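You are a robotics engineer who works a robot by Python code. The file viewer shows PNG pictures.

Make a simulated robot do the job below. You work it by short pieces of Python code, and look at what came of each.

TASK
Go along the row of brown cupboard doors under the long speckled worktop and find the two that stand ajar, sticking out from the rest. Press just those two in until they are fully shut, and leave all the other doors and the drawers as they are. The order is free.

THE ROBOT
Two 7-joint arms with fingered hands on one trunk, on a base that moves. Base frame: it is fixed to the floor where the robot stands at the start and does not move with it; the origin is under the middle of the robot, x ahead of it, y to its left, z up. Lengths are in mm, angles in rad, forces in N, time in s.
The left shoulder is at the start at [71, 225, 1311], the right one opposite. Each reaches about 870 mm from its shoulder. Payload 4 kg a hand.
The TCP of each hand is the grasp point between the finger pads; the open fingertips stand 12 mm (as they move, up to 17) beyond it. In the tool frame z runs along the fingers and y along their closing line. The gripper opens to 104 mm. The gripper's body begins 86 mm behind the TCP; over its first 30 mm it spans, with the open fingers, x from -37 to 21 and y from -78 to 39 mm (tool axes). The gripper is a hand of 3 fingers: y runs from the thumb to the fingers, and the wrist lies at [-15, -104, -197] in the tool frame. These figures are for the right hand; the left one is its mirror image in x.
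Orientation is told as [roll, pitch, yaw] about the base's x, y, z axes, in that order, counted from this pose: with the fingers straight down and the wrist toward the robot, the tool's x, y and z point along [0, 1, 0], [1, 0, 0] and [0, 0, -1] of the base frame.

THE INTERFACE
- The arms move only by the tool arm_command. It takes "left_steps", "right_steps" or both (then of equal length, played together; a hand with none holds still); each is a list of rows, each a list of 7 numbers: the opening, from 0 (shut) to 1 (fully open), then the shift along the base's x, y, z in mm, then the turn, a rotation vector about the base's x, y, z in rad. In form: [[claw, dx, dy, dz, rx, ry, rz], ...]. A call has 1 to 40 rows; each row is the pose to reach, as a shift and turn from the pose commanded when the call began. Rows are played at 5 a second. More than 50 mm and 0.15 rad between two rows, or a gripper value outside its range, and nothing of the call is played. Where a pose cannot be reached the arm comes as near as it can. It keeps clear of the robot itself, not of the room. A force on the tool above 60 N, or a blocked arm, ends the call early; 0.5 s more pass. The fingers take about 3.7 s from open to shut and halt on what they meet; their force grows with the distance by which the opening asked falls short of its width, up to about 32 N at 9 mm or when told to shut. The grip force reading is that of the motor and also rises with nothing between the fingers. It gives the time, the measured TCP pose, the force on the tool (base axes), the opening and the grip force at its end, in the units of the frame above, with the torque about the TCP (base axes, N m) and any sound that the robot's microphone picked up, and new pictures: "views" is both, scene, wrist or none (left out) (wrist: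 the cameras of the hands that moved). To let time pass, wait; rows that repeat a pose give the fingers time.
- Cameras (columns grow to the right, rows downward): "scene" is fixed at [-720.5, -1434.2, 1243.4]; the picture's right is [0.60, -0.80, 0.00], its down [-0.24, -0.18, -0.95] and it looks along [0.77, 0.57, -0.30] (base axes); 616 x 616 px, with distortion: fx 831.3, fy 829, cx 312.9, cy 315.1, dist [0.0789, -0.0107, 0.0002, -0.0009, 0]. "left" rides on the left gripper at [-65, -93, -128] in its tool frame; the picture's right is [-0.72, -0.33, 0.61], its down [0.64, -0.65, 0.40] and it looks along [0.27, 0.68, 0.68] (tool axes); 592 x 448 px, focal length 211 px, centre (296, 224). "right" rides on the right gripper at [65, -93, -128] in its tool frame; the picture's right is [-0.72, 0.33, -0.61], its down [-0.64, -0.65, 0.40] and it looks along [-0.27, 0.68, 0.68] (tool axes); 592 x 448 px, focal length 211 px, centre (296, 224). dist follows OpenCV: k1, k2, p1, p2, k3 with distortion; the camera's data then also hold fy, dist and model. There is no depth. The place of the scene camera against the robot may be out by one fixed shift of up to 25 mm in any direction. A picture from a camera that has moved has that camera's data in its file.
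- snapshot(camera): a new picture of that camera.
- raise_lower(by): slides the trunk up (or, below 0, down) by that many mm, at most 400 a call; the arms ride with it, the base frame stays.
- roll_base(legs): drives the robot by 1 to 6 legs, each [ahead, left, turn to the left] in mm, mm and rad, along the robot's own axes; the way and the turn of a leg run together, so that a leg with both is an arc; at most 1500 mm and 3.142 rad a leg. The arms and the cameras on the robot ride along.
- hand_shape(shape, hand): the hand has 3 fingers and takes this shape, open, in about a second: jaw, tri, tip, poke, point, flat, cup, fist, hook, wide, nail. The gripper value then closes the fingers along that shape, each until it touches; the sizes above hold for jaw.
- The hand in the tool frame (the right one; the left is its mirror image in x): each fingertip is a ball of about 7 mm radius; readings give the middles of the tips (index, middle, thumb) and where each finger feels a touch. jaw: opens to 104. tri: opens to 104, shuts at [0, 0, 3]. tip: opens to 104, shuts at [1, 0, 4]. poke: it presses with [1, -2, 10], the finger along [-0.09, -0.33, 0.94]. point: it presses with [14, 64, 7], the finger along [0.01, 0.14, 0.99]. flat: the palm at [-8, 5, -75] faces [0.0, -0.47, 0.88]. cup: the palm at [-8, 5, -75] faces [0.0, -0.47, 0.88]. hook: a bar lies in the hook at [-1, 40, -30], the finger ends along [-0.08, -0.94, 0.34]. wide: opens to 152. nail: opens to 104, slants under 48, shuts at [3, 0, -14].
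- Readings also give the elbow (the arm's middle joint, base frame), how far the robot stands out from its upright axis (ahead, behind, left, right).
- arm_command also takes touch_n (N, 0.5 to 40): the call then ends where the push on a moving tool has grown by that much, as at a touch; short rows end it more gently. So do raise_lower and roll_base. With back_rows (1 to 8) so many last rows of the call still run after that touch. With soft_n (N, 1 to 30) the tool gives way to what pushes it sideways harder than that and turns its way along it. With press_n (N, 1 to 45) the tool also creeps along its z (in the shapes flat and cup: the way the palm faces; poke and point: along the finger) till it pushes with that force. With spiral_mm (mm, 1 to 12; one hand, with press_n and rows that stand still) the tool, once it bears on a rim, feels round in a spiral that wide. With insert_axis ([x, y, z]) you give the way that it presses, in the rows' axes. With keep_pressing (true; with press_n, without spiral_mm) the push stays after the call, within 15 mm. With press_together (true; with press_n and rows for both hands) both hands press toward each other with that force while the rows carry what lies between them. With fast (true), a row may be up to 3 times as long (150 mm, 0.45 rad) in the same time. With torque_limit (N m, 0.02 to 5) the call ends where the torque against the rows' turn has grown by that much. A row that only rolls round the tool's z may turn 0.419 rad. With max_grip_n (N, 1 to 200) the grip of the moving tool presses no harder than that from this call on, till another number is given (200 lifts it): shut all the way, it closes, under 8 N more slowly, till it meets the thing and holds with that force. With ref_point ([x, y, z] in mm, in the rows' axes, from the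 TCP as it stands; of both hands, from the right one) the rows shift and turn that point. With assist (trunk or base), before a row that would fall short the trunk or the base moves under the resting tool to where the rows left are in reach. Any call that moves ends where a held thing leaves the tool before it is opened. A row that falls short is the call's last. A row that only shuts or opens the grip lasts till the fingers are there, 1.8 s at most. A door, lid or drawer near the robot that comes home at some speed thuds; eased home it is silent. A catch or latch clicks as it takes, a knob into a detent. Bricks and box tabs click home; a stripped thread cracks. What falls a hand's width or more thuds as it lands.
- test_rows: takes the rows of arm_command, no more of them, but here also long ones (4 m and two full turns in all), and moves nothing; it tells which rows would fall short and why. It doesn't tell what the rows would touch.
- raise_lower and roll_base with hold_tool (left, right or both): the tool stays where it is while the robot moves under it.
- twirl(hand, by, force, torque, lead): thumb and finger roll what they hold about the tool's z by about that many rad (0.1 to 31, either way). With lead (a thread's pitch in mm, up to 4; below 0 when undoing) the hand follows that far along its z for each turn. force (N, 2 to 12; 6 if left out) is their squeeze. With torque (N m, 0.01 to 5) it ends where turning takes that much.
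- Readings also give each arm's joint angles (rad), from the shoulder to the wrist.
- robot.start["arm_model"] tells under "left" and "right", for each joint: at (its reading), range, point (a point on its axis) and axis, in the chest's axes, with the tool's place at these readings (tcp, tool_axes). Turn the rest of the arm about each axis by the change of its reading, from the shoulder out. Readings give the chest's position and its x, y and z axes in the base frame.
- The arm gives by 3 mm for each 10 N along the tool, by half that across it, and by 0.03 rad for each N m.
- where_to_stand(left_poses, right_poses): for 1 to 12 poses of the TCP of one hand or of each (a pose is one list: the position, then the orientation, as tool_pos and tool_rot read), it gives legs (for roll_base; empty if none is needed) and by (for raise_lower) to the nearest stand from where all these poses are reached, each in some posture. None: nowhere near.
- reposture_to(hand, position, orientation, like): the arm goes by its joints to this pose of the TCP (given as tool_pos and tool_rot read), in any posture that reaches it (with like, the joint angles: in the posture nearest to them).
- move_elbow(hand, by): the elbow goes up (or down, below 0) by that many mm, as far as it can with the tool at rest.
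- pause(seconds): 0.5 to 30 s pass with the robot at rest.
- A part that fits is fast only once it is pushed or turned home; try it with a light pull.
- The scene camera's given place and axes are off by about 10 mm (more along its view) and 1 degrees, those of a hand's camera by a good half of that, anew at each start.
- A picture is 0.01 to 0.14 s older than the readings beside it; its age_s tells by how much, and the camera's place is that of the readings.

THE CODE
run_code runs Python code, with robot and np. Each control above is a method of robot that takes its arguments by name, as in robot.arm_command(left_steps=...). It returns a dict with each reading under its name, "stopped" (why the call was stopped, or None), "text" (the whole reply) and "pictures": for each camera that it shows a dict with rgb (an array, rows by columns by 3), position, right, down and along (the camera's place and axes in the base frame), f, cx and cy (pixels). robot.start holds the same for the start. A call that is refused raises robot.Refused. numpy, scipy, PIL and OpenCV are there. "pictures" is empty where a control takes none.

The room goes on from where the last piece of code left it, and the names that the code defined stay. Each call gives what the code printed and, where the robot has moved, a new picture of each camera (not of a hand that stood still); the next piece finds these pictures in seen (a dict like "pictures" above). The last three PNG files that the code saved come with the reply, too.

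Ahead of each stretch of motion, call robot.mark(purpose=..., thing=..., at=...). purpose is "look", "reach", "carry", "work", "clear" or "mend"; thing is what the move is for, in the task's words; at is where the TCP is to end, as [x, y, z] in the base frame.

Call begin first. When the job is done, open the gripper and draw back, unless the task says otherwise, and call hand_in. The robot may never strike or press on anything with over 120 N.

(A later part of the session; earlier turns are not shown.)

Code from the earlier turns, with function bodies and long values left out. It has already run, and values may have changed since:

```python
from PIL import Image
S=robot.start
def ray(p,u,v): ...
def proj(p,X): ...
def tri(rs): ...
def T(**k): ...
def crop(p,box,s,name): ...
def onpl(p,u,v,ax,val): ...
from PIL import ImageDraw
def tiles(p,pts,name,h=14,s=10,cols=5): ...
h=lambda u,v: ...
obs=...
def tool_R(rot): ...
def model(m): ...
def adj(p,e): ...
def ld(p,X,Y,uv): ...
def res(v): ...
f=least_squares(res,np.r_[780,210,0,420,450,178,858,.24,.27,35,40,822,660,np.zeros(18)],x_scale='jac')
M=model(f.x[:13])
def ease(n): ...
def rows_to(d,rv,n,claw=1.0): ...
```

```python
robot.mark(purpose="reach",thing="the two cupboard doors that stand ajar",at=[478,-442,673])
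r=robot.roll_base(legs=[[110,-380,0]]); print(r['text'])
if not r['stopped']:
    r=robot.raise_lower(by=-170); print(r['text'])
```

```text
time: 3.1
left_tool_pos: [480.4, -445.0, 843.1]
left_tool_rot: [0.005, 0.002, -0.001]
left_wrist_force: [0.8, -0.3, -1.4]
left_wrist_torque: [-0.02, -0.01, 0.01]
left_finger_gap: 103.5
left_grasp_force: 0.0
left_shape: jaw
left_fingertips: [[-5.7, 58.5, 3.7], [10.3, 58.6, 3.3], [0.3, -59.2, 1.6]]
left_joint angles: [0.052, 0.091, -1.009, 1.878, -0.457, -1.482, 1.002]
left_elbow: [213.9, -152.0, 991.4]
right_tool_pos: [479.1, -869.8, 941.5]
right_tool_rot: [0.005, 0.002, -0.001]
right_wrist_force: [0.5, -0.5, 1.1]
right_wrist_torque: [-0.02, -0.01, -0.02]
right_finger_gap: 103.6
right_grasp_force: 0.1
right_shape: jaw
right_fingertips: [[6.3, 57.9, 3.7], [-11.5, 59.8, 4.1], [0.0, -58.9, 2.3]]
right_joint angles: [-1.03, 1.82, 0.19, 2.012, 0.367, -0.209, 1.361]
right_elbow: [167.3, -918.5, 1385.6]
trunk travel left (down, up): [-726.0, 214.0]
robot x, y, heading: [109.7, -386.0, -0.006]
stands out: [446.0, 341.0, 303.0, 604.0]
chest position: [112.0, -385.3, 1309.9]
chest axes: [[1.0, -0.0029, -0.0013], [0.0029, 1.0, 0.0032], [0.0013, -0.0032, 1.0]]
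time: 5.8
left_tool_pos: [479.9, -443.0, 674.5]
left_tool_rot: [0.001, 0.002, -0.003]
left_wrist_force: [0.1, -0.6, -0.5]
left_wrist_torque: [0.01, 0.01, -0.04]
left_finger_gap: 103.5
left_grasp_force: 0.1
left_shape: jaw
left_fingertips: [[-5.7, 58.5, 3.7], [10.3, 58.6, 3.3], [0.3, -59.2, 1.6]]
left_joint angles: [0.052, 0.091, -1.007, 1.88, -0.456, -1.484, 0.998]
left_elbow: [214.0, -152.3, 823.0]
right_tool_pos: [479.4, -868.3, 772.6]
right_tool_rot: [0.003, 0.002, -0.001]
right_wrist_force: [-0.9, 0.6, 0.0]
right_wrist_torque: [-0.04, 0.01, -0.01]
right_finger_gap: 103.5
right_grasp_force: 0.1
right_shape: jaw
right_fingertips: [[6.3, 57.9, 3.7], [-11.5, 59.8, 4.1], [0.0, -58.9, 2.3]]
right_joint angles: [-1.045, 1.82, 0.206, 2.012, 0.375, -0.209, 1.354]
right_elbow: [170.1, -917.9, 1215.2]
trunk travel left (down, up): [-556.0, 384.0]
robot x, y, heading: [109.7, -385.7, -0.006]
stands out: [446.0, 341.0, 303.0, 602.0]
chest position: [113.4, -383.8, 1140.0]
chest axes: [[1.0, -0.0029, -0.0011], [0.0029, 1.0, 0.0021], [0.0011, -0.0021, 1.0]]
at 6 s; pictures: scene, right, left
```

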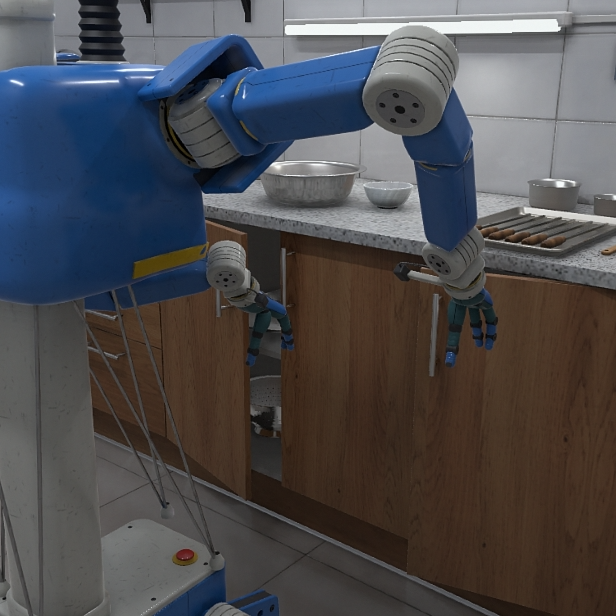

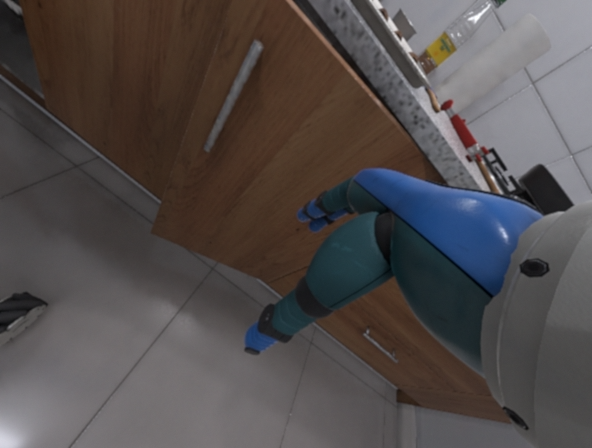

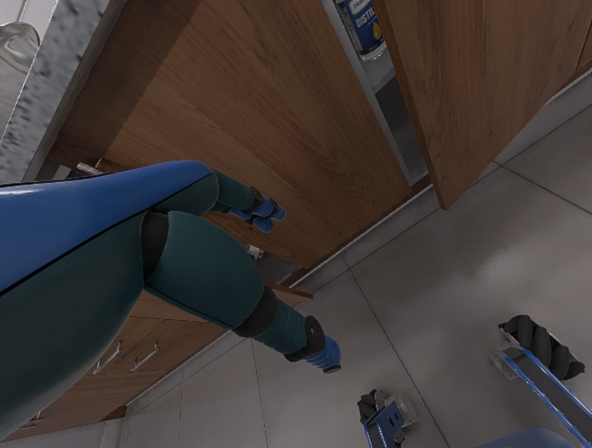

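```python
E={c:f.x[13+6*i:19+6*i] for i,c in enumerate(obs)}
def overlay(p,pts,name,s=2):
    im=Image.fromarray((255*(p['rgb']/255.)**0.75).astype(np.uint8)); im=im.resize((im.width*s,im.height*s),Image.BICUBIC); d=ImageDraw.Draw(im)
    for n,X in pts.items():
        if (np.array(X)-p['position'])@p['along']<20: continue
        u,v=(proj(p,X)+.5)*s; d.ellipse((u-3,v-3,u+3,v+3),outline=(0,255,0)); d.text((u+5,v),n,fill=(255,255,0))
    im.save(name)
P1=dict(seen)
for c in('left','right'): overlay(adj(seen[c],E[c]),{k:v for k,v in M.items() if k[0] in 'AMB'},c+'_o.png')
def bez(p0,p1,p2,p3,n):
    return [((1-s)**3*np.array(p0)+3*(1-s)**2*s*np.array(p1)+3*(1-s)*s*s*np.array(p2)+s**3*np.array(p3))-p0 for s in ease(n)]
pl=np.array(r['left_tool_pos']);pr=np.array(r['right_tool_pos'])
n=20
Lrows=[[1,*d,0,-0.8*s,0] for d,s in zip(bez(pl,[500,-230,700],[520,-40,730],[690,-40,730],n),ease(n))]
print(np.array(Lrows)[:,1:4]+pl, np.linalg.norm(np.diff(np.array(Lrows)[:,1:4],axis=0),axis=1).max())
e=np.array(Lrows[-1])
print(robot.test_rows(left_steps=Lrows+[list(e+[0,30*k,0,0,0,0,0]) for k in range(1,6)])['text'])
```

```text
[[ 480.337 -438.371  675.055]
 [ 481.591 -425.166  676.652]
 [ 483.596 -404.473  679.189]
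 [ 486.337 -377.478  682.563]
 [ 489.887 -345.478  686.651]
 [ 494.423 -309.878  691.306]
 [ 500.223 -272.174  696.354]
 [ 507.635 -233.905  701.596]
 [ 517.031 -196.586  706.82 ]
 [ 528.737 -161.625  711.812]
 [ 542.957 -130.235  716.378]
 [ 559.69  -103.342  720.353]
 [ 578.673  -81.513  723.627]
 [ 599.323  -64.911  726.149]
 [ 620.726  -53.279  727.934]
 [ 641.658  -45.977  729.065]
 [ 660.645  -42.066  729.676]
 [ 676.07   -40.443  729.93 ]
 [ 686.326  -40.03   729.995]
 [ 690.     -40.     730.   ]] 39.33146130208046
every row is in reach
left fingertips at the last pose, as now bent (base frame): [[881.0, -46.0, 770.0], [883.0, -29.0, 770.0], [799.0, -40.0, 687.0]]
at 6 s; pictures: scene, left_o.png, right_o.png
```

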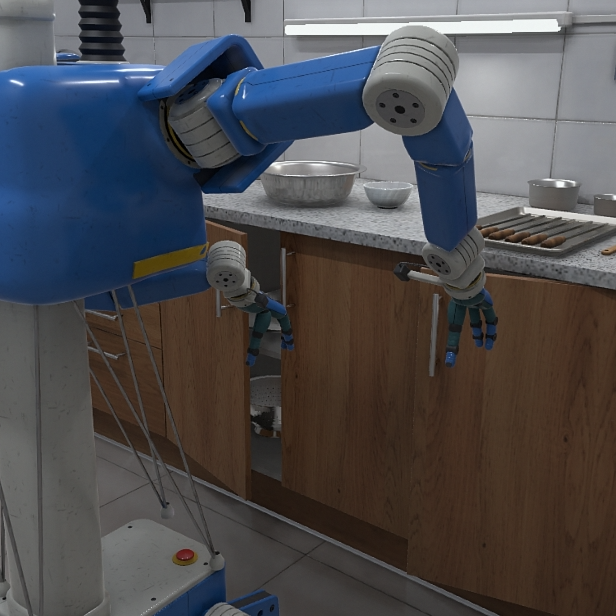

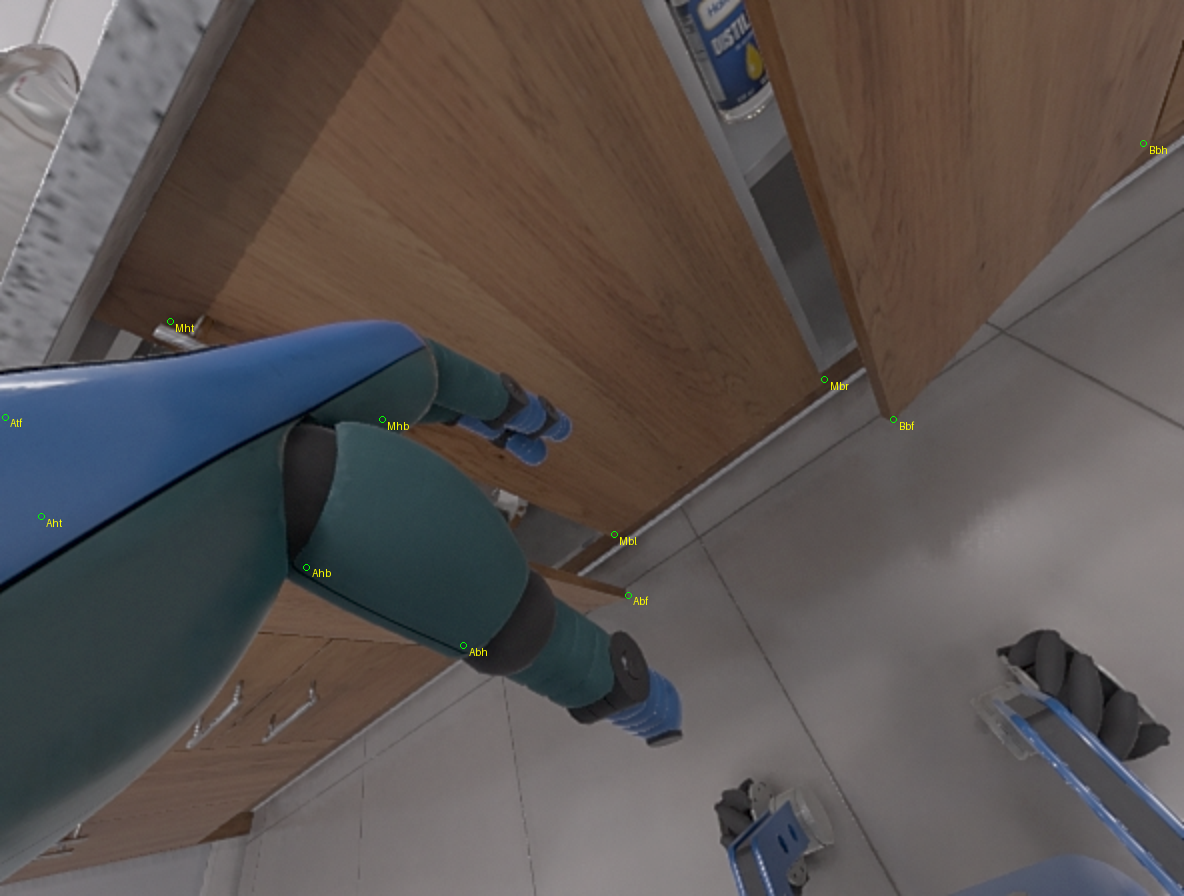

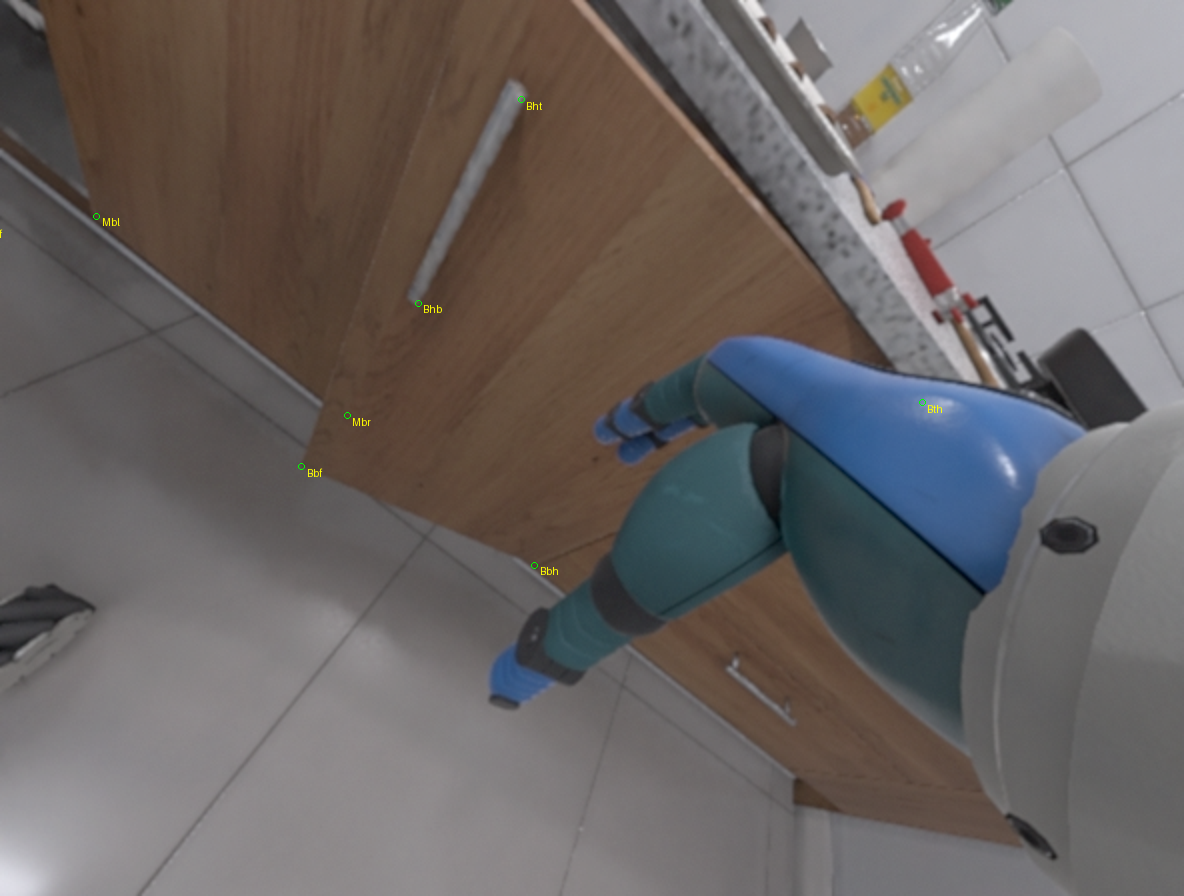

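```python
robot.mark(purpose="reach",thing="the two cupboard doors that stand ajar",at=[690,-40,730])
r=robot.hand_shape(shape='fist',hand='left')
r=robot.hand_shape(shape='fist',hand='right')
print(r['left_fingertips'],r['right_fingertips'],r['left_finger_gap'])
Rrows=[[1,*d,0,-0.8*s,0] for d,s in zip(bez(pr,[530,-840,755],[580,-808,730],[658,-808,730],n),ease(n))]
e2=np.array(Rrows[-1])
t=robot.test_rows(right_steps=Rrows+[list(e2+[0,30*k,0,0,0,0,0]) for k in range(1,6)])['text'];print(t)
if 'every row' in t:
    r=robot.arm_command(left_steps=Lrows,right_steps=Rrows); print(r['text'])
```

```text
[[-4.5, -4.7, -56.7], [9.4, -6.7, -58.0], [-19.1, 17.9, -19.9]] [[4.5, -6.5, -52.8], [-9.8, -6.7, -55.1], [21.8, 20.9, -18.5]] 0.0
every row is in reach
right fingertips at the last pose, as now bent (base frame): [[764.0, -803.0, 764.0], [763.0, -818.0, 765.0], [807.0, -786.0, 759.0]]
time: 14.2
left_tool_pos: [687.6, -39.5, 728.6]
left_tool_rot: [0.002, -0.793, -0.006]
left_wrist_force: [0.9, -0.2, 0.2]
left_wrist_torque: [-0.02, 0.0, 0.0]
left_finger_gap: 0.0
left_grasp_force: 0.2
left_shape: fist
left_fingertips: [[-4.5, -4.7, -56.7], [9.4, -6.7, -58.0], [-19.1, 17.9, -19.9]]
left_joint angles: [-0.15, 0.557, -0.162, 1.667, -1.145, -0.145, 1.688]
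left_elbow: [161.9, 11.4, 866.0]
right_tool_pos: [656.6, -807.1, 732.0]
right_tool_rot: [0.002, -0.799, 0.003]
right_wrist_force: [0.6, 0.2, 0.1]
right_wrist_torque: [-0.03, -0.03, -0.01]
right_finger_gap: 0.0
right_grasp_force: 0.1
right_shape: fist
right_fingertips: [[4.4, -4.9, -57.5], [-10.3, -6.6, -56.5], [19.5, 18.1, -18.1]]
right_joint angles: [-0.234, 0.588, 0.028, 1.607, -0.398, 0.093, 0.984]
right_elbow: [133.7, -781.8, 878.0]
left joints allow a turn about the tool's z of: [5.061, -2.269]
right joints allow a turn about the tool's z of: [1.396, -4.363]
trunk travel left (down, up): [-556.0, 384.0]
robot x, y, heading: [109.7, -385.7, -0.006]
stands out: [587.0, 342.0, 459.0, 493.0]
chest position: [112.3, -380.4, 1140.2]
chest axes: [[1.0, -0.0029, -0.0012], [0.0029, 1.0, 0.0002], [0.0012, -0.0002, 1.0]]
at 14 s; pictures: scene, right, left
```

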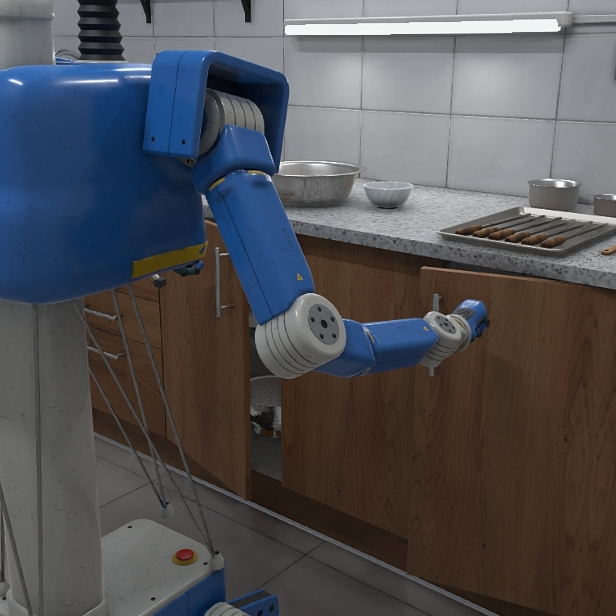

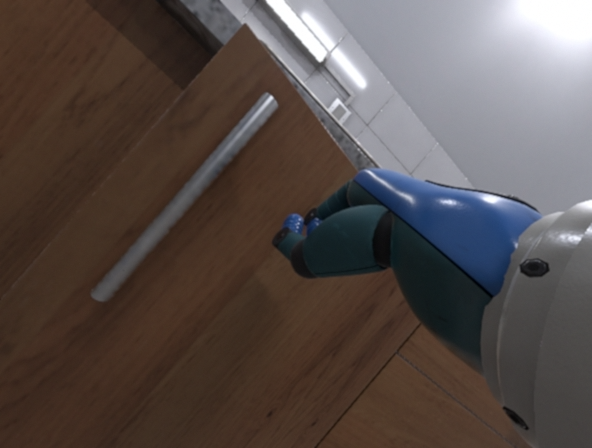

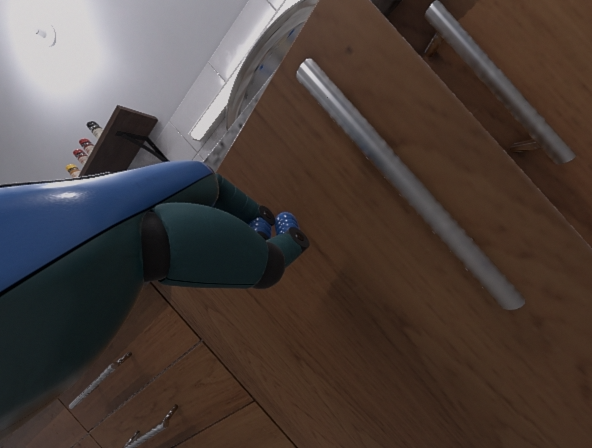

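```python
P2=dict(seen)
robot.mark(purpose="work",thing="left ajar cupboard door",at=[808,-45,730])
xs=list(np.arange(5,101,5))+list(100+2.5*np.arange(1,15))
r=robot.arm_command(left_steps=[[1,x,-0.05*x,0,0,0,0] for x in xs],touch_n=18); print(r['text'])
```

```text
time: 21.4
left_tool_pos: [807.1, -47.4, 729.6]
left_tool_rot: [0.003, -0.809, -0.011]
left_wrist_force: [-7.6, 1.4, -0.2]
left_wrist_torque: [-0.02, -0.2, -0.1]
left_finger_gap: 0.0
left_grasp_force: 0.0
left_shape: fist
left_fingertips: [[-6.6, -4.8, -57.6], [9.4, -6.7, -58.0], [-19.1, 17.9, -19.9]]
left_touch: [-, -, [-15.7, 24.2, -10.9]]
left_joint angles: [0.194, 0.412, -0.093, 1.278, -1.197, -0.016, 1.625]
left_elbow: [276.9, -36.8, 858.5]
right_tool_pos: [656.2, -808.2, 732.8]
right_tool_rot: [0.002, -0.801, 0.003]
right_wrist_force: [-0.7, 0.5, 0.3]
right_wrist_torque: [0.0, 0.01, 0.02]
right_finger_gap: 0.0
right_grasp_force: 0.0
right_shape: fist
right_fingertips: [[4.4, -4.9, -57.5], [-10.3, -6.6, -56.5], [19.5, 18.1, -18.1]]
right_joint angles: [-0.234, 0.588, 0.028, 1.609, -0.398, 0.093, 0.984]
right_elbow: [134.9, -783.5, 876.3]
left joints allow a turn about the tool's z of: [5.236, -4.712]
trunk travel left (down, up): [-556.0, 384.0]
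robot x, y, heading: [109.8, -385.7, -0.006]
stands out: [705.0, 341.0, 414.0, 493.0]
chest position: [111.8, -381.7, 1139.3]
chest axes: [[1.0, -0.0031, 0.0], [0.0031, 1.0, 0.0001], [0.0, -0.0001, 1.0]]
heard: click
stopped in row 33 (left hand): the force on the tool changed by as much as was asked; the commanded pose now lies on the row's line, as far along as the tool got
at 21 s; pictures: scene, left
```

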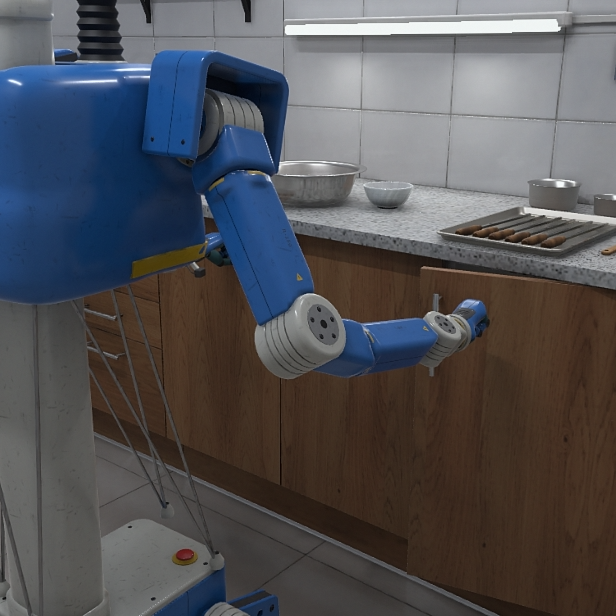

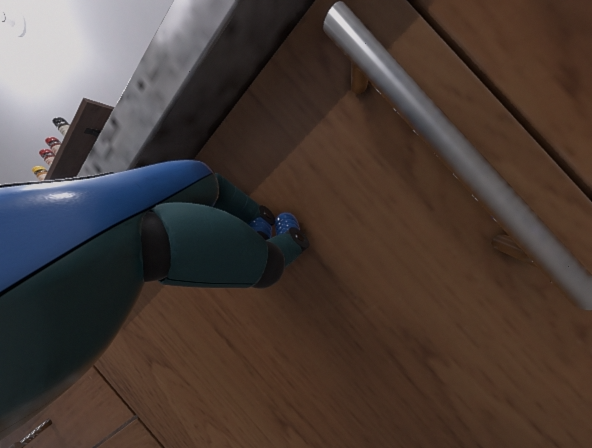

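```python
crop(seen['scene'],(220,420,340,520),9,'a.png')
```

```text
at 21 s; pictures: a.png
```

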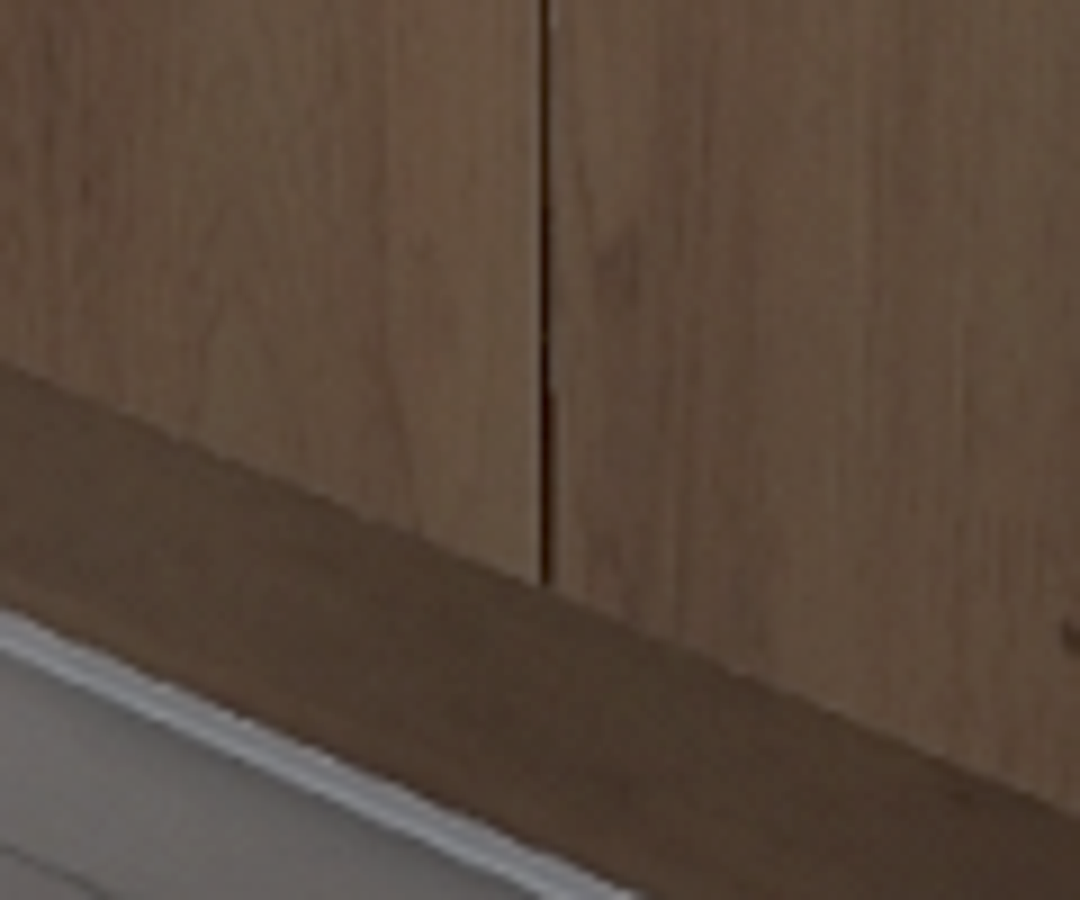

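```python
robot.mark(purpose="clear",thing="left ajar cupboard door",at=[607,-47,730])
r=robot.arm_command(left_steps=rows_to([-200,0,0],[0,0,0],8)); print(r['left_tool_pos'],r['stopped'],[l for l in r['text'].split('\n') if 'heard' in l])
robot.mark(purpose="work",thing="right ajar cupboard door",at=[779,-806,731])
xs=list(np.arange(5,106,5))+list(105+2.5*np.arange(1,17))
r=robot.arm_command(right_steps=[[1,x,0.02*x,0,0,0,0] for x in xs],touch_n=18); print(r['text'])
```

```text
[610.1, -45.2, 730.3] None []
time: 30.3
left_tool_pos: [609.7, -46.3, 731.2]
left_tool_rot: [0.006, -0.801, -0.009]
left_wrist_force: [0.3, 0.5, -0.4]
left_wrist_torque: [-0.05, 0.0, -0.01]
left_finger_gap: 0.0
left_grasp_force: 0.0
left_shape: fist
left_fingertips: [[-6.6, -4.8, -57.6], [9.4, -6.7, -58.0], [-18.6, 18.5, -19.0]]
left_joint angles: [-0.393, 0.419, -0.037, 1.857, -1.232, -0.033, 1.63]
left_elbow: [78.6, -32.4, 862.2]
right_tool_pos: [774.1, -806.1, 731.2]
right_tool_rot: [0.003, -0.805, 0.005]
right_wrist_force: [-8.7, -1.4, 0.4]
right_wrist_torque: [0.07, -0.23, 0.11]
right_finger_gap: 0.0
right_grasp_force: 0.1
right_shape: fist
right_fingertips: [[6.1, -4.6, -57.1], [-10.3, -6.6, -56.5], [19.3, 18.0, -18.8]]
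right_touch: [-, -, [16.4, 23.9, -12.3]]
right_joint angles: [0.133, 0.578, -0.066, 1.237, -0.377, 0.119, 0.958]
right_elbow: [253.4, -778.4, 877.8]
right joints allow a turn about the tool's z of: [1.222, -4.887]
trunk travel left (down, up): [-556.0, 384.0]
robot x, y, heading: [109.8, -385.7, -0.006]
stands out: [675.0, 342.0, 413.0, 493.0]
chest position: [110.8, -381.3, 1141.2]
chest axes: [[1.0, -0.0026, 0.0004], [0.0026, 1.0, 0.0005], [-0.0004, -0.0005, 1.0]]
heard: click
stopped in row 31 (right hand): the force on the tool changed by as much as was asked; the commanded pose now lies on the row's line, as far along as the tool got
at 30 s; pictures: scene, right, left
```

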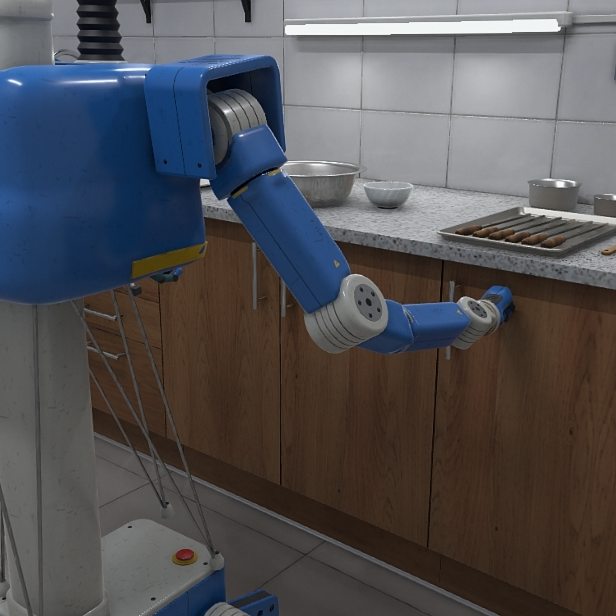

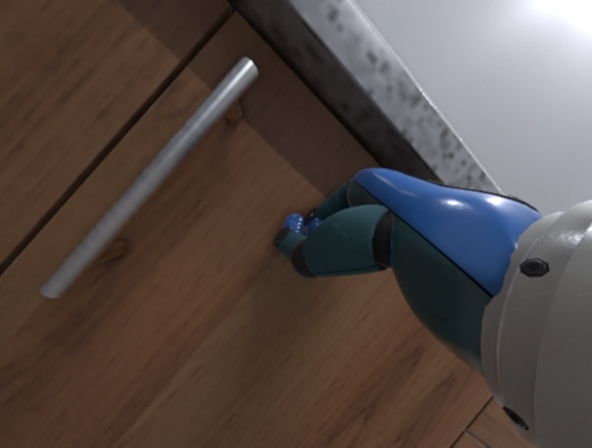

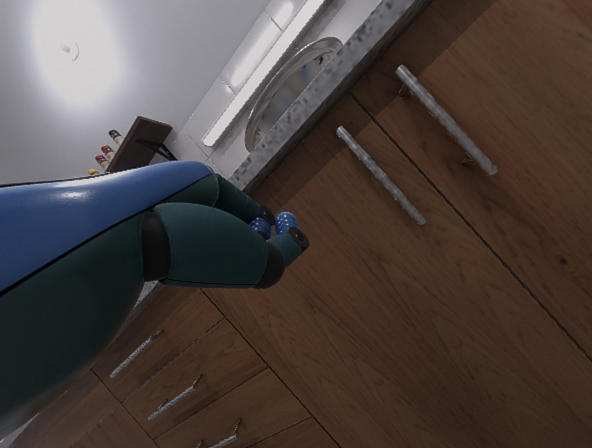

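```python
crop(seen['scene'],(370,490,490,590),9,'a.png');crop(seen['right'],(160,0,320,120),6,'b.png')
```

```text
at 30 s; pictures: a.png, b.png
```

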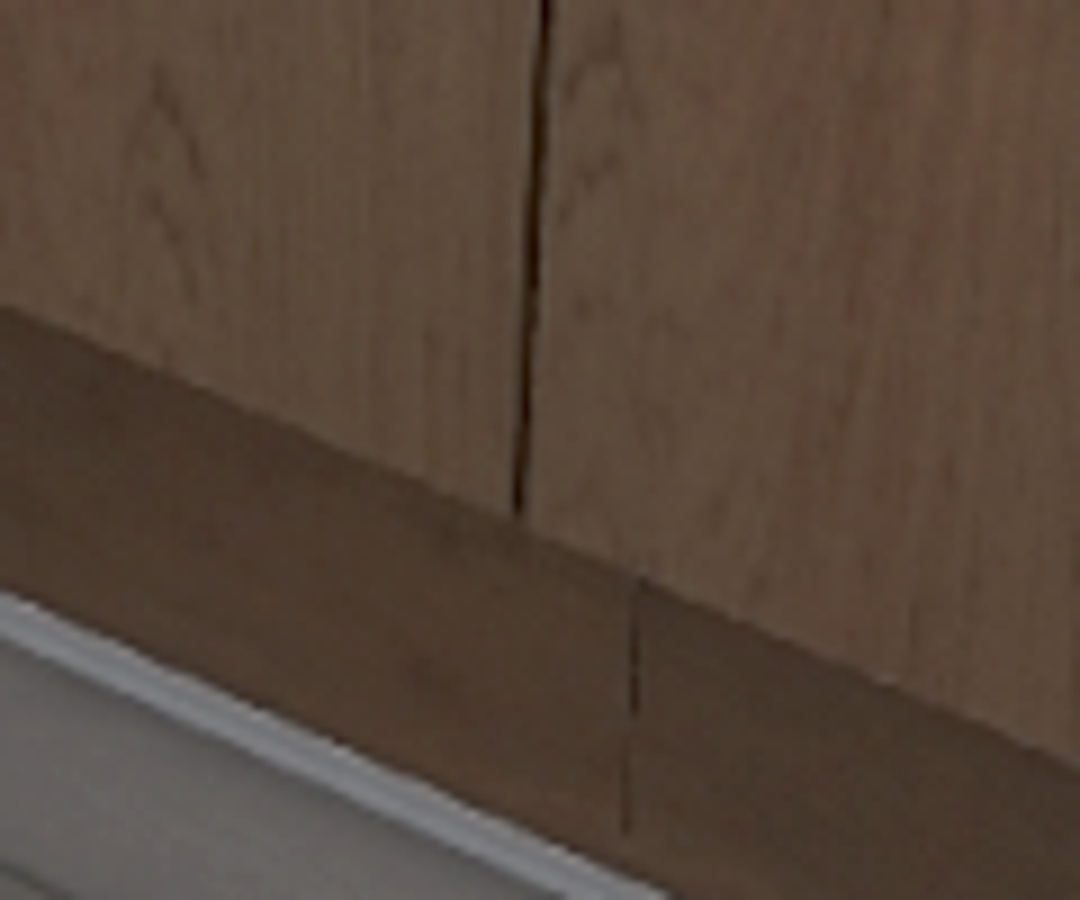

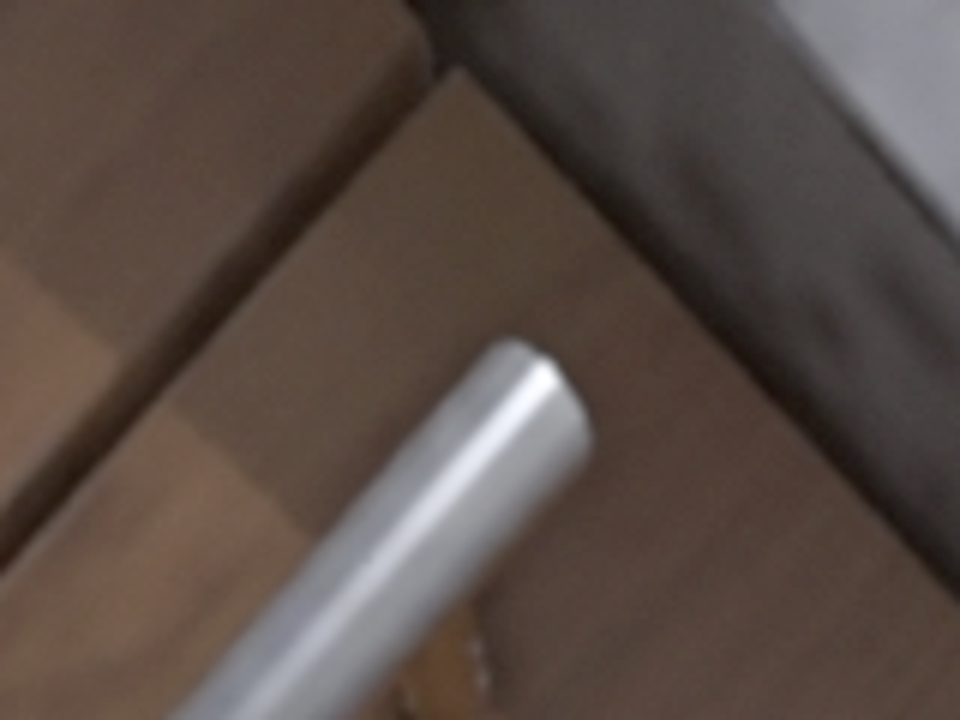

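```python
robot.mark(purpose="clear",thing="right ajar cupboard door",at=[574,-806,731])
r=robot.arm_command(right_steps=rows_to([-200,0,0],[0,0,0],8)); print(r['right_tool_pos'],r['stopped'],[l for l in r['text'].split('\n') if 'heard' in l])
robot.hand_shape(shape='jaw',hand='right')
r=robot.hand_shape(shape='jaw',hand='left'); print(r['text'])
p=robot.snapshot(camera='scene')['pictures']['scene']
crop(p,(140,400,500,600),4,'a.png')
```

```text
[574.9, -805.0, 732.7] None []
time: 34.4
left_tool_pos: [609.7, -47.0, 730.1]
left_tool_rot: [0.007, -0.798, -0.008]
left_wrist_force: [0.6, -0.1, 0.5]
left_wrist_torque: [0.02, 0.0, 0.0]
left_finger_gap: 95.4
left_grasp_force: 0.0
left_shape: jaw
left_fingertips: [[-6.9, 54.5, 3.9], [10.8, 53.9, 3.7], [-1.8, -55.4, 2.9]]
left_joint angles: [-0.393, 0.419, -0.037, 1.857, -1.232, -0.033, 1.63]
left_elbow: [78.6, -32.4, 862.2]
right_tool_pos: [575.1, -805.1, 732.4]
right_tool_rot: [0.003, -0.797, 0.002]
right_wrist_force: [-0.4, -0.5, 0.1]
right_wrist_torque: [-0.01, 0.01, 0.05]
right_finger_gap: 103.8
right_grasp_force: 0.1
right_shape: jaw
right_fingertips: [[6.1, 59.4, 2.6], [-10.4, 59.0, 4.1], [-0.3, -58.2, 2.0]]
right_joint angles: [-0.463, 0.548, 0.096, 1.775, -0.342, 0.15, 0.901]
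right_elbow: [56.0, -767.5, 890.8]
trunk travel left (down, up): [-556.0, 384.0]
robot x, y, heading: [109.7, -385.7, -0.006]
stands out: [548.0, 342.0, 413.0, 492.0]
chest position: [111.9, -381.5, 1140.0]
chest axes: [[1.0, -0.0029, -0.0007], [0.0029, 1.0, 0.0003], [0.0007, -0.0003, 1.0]]
at 35 s; pictures: scene, right, left, a.png
```

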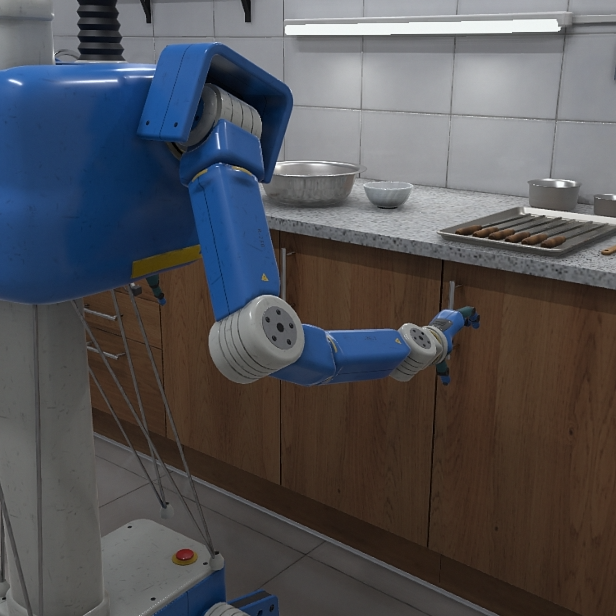

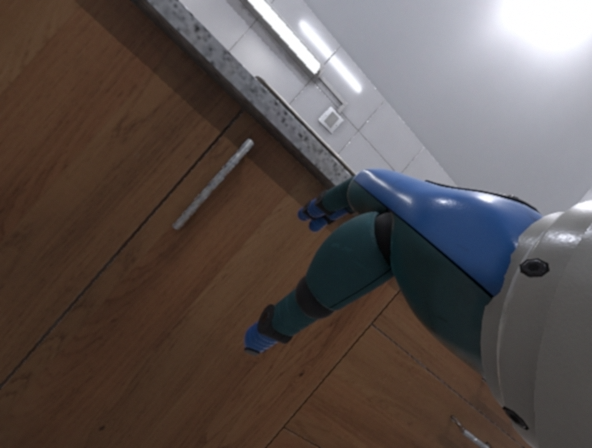

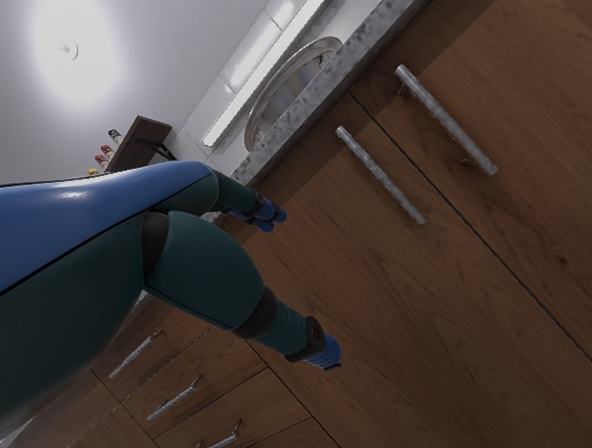

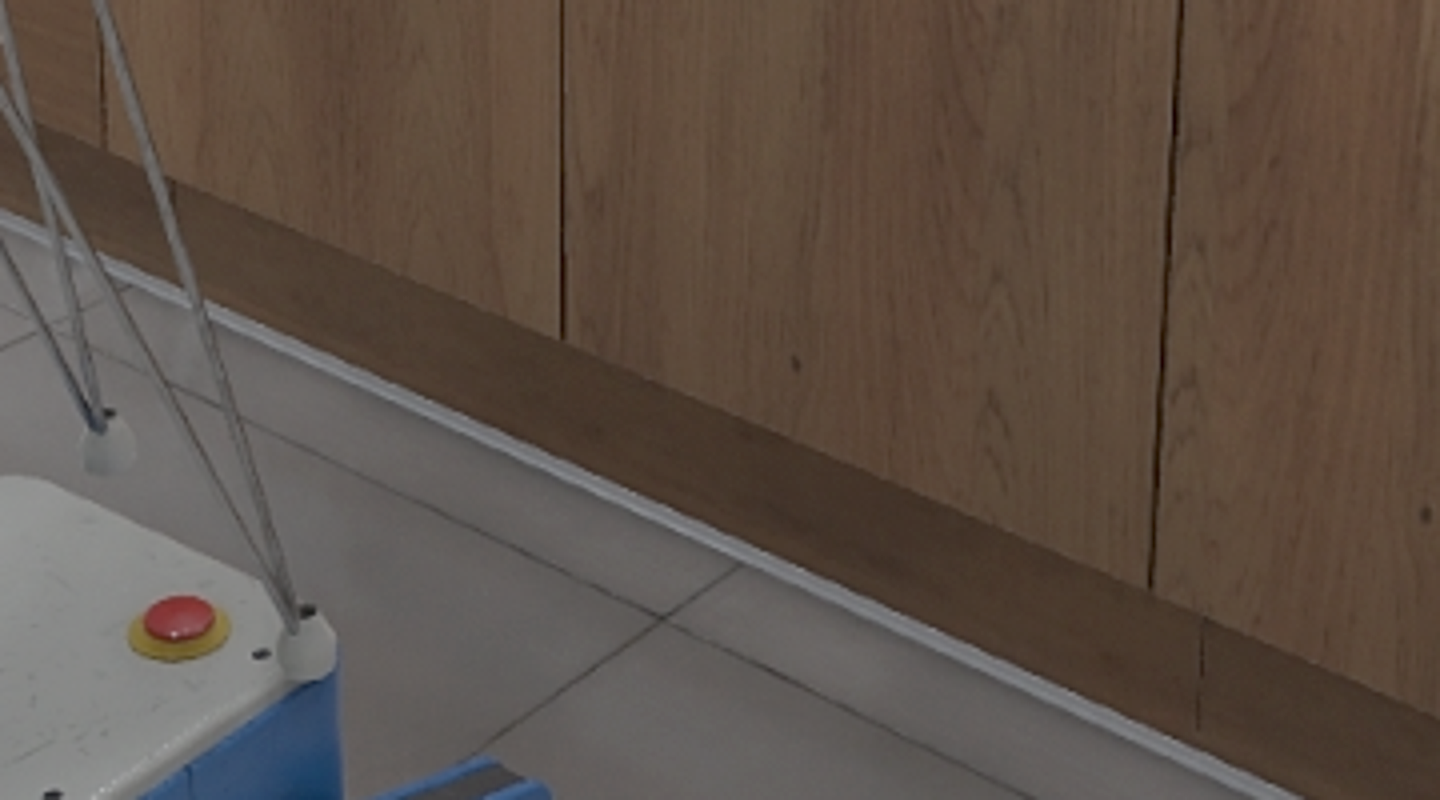

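Request:
hand_in()

```text
Handed in.
```

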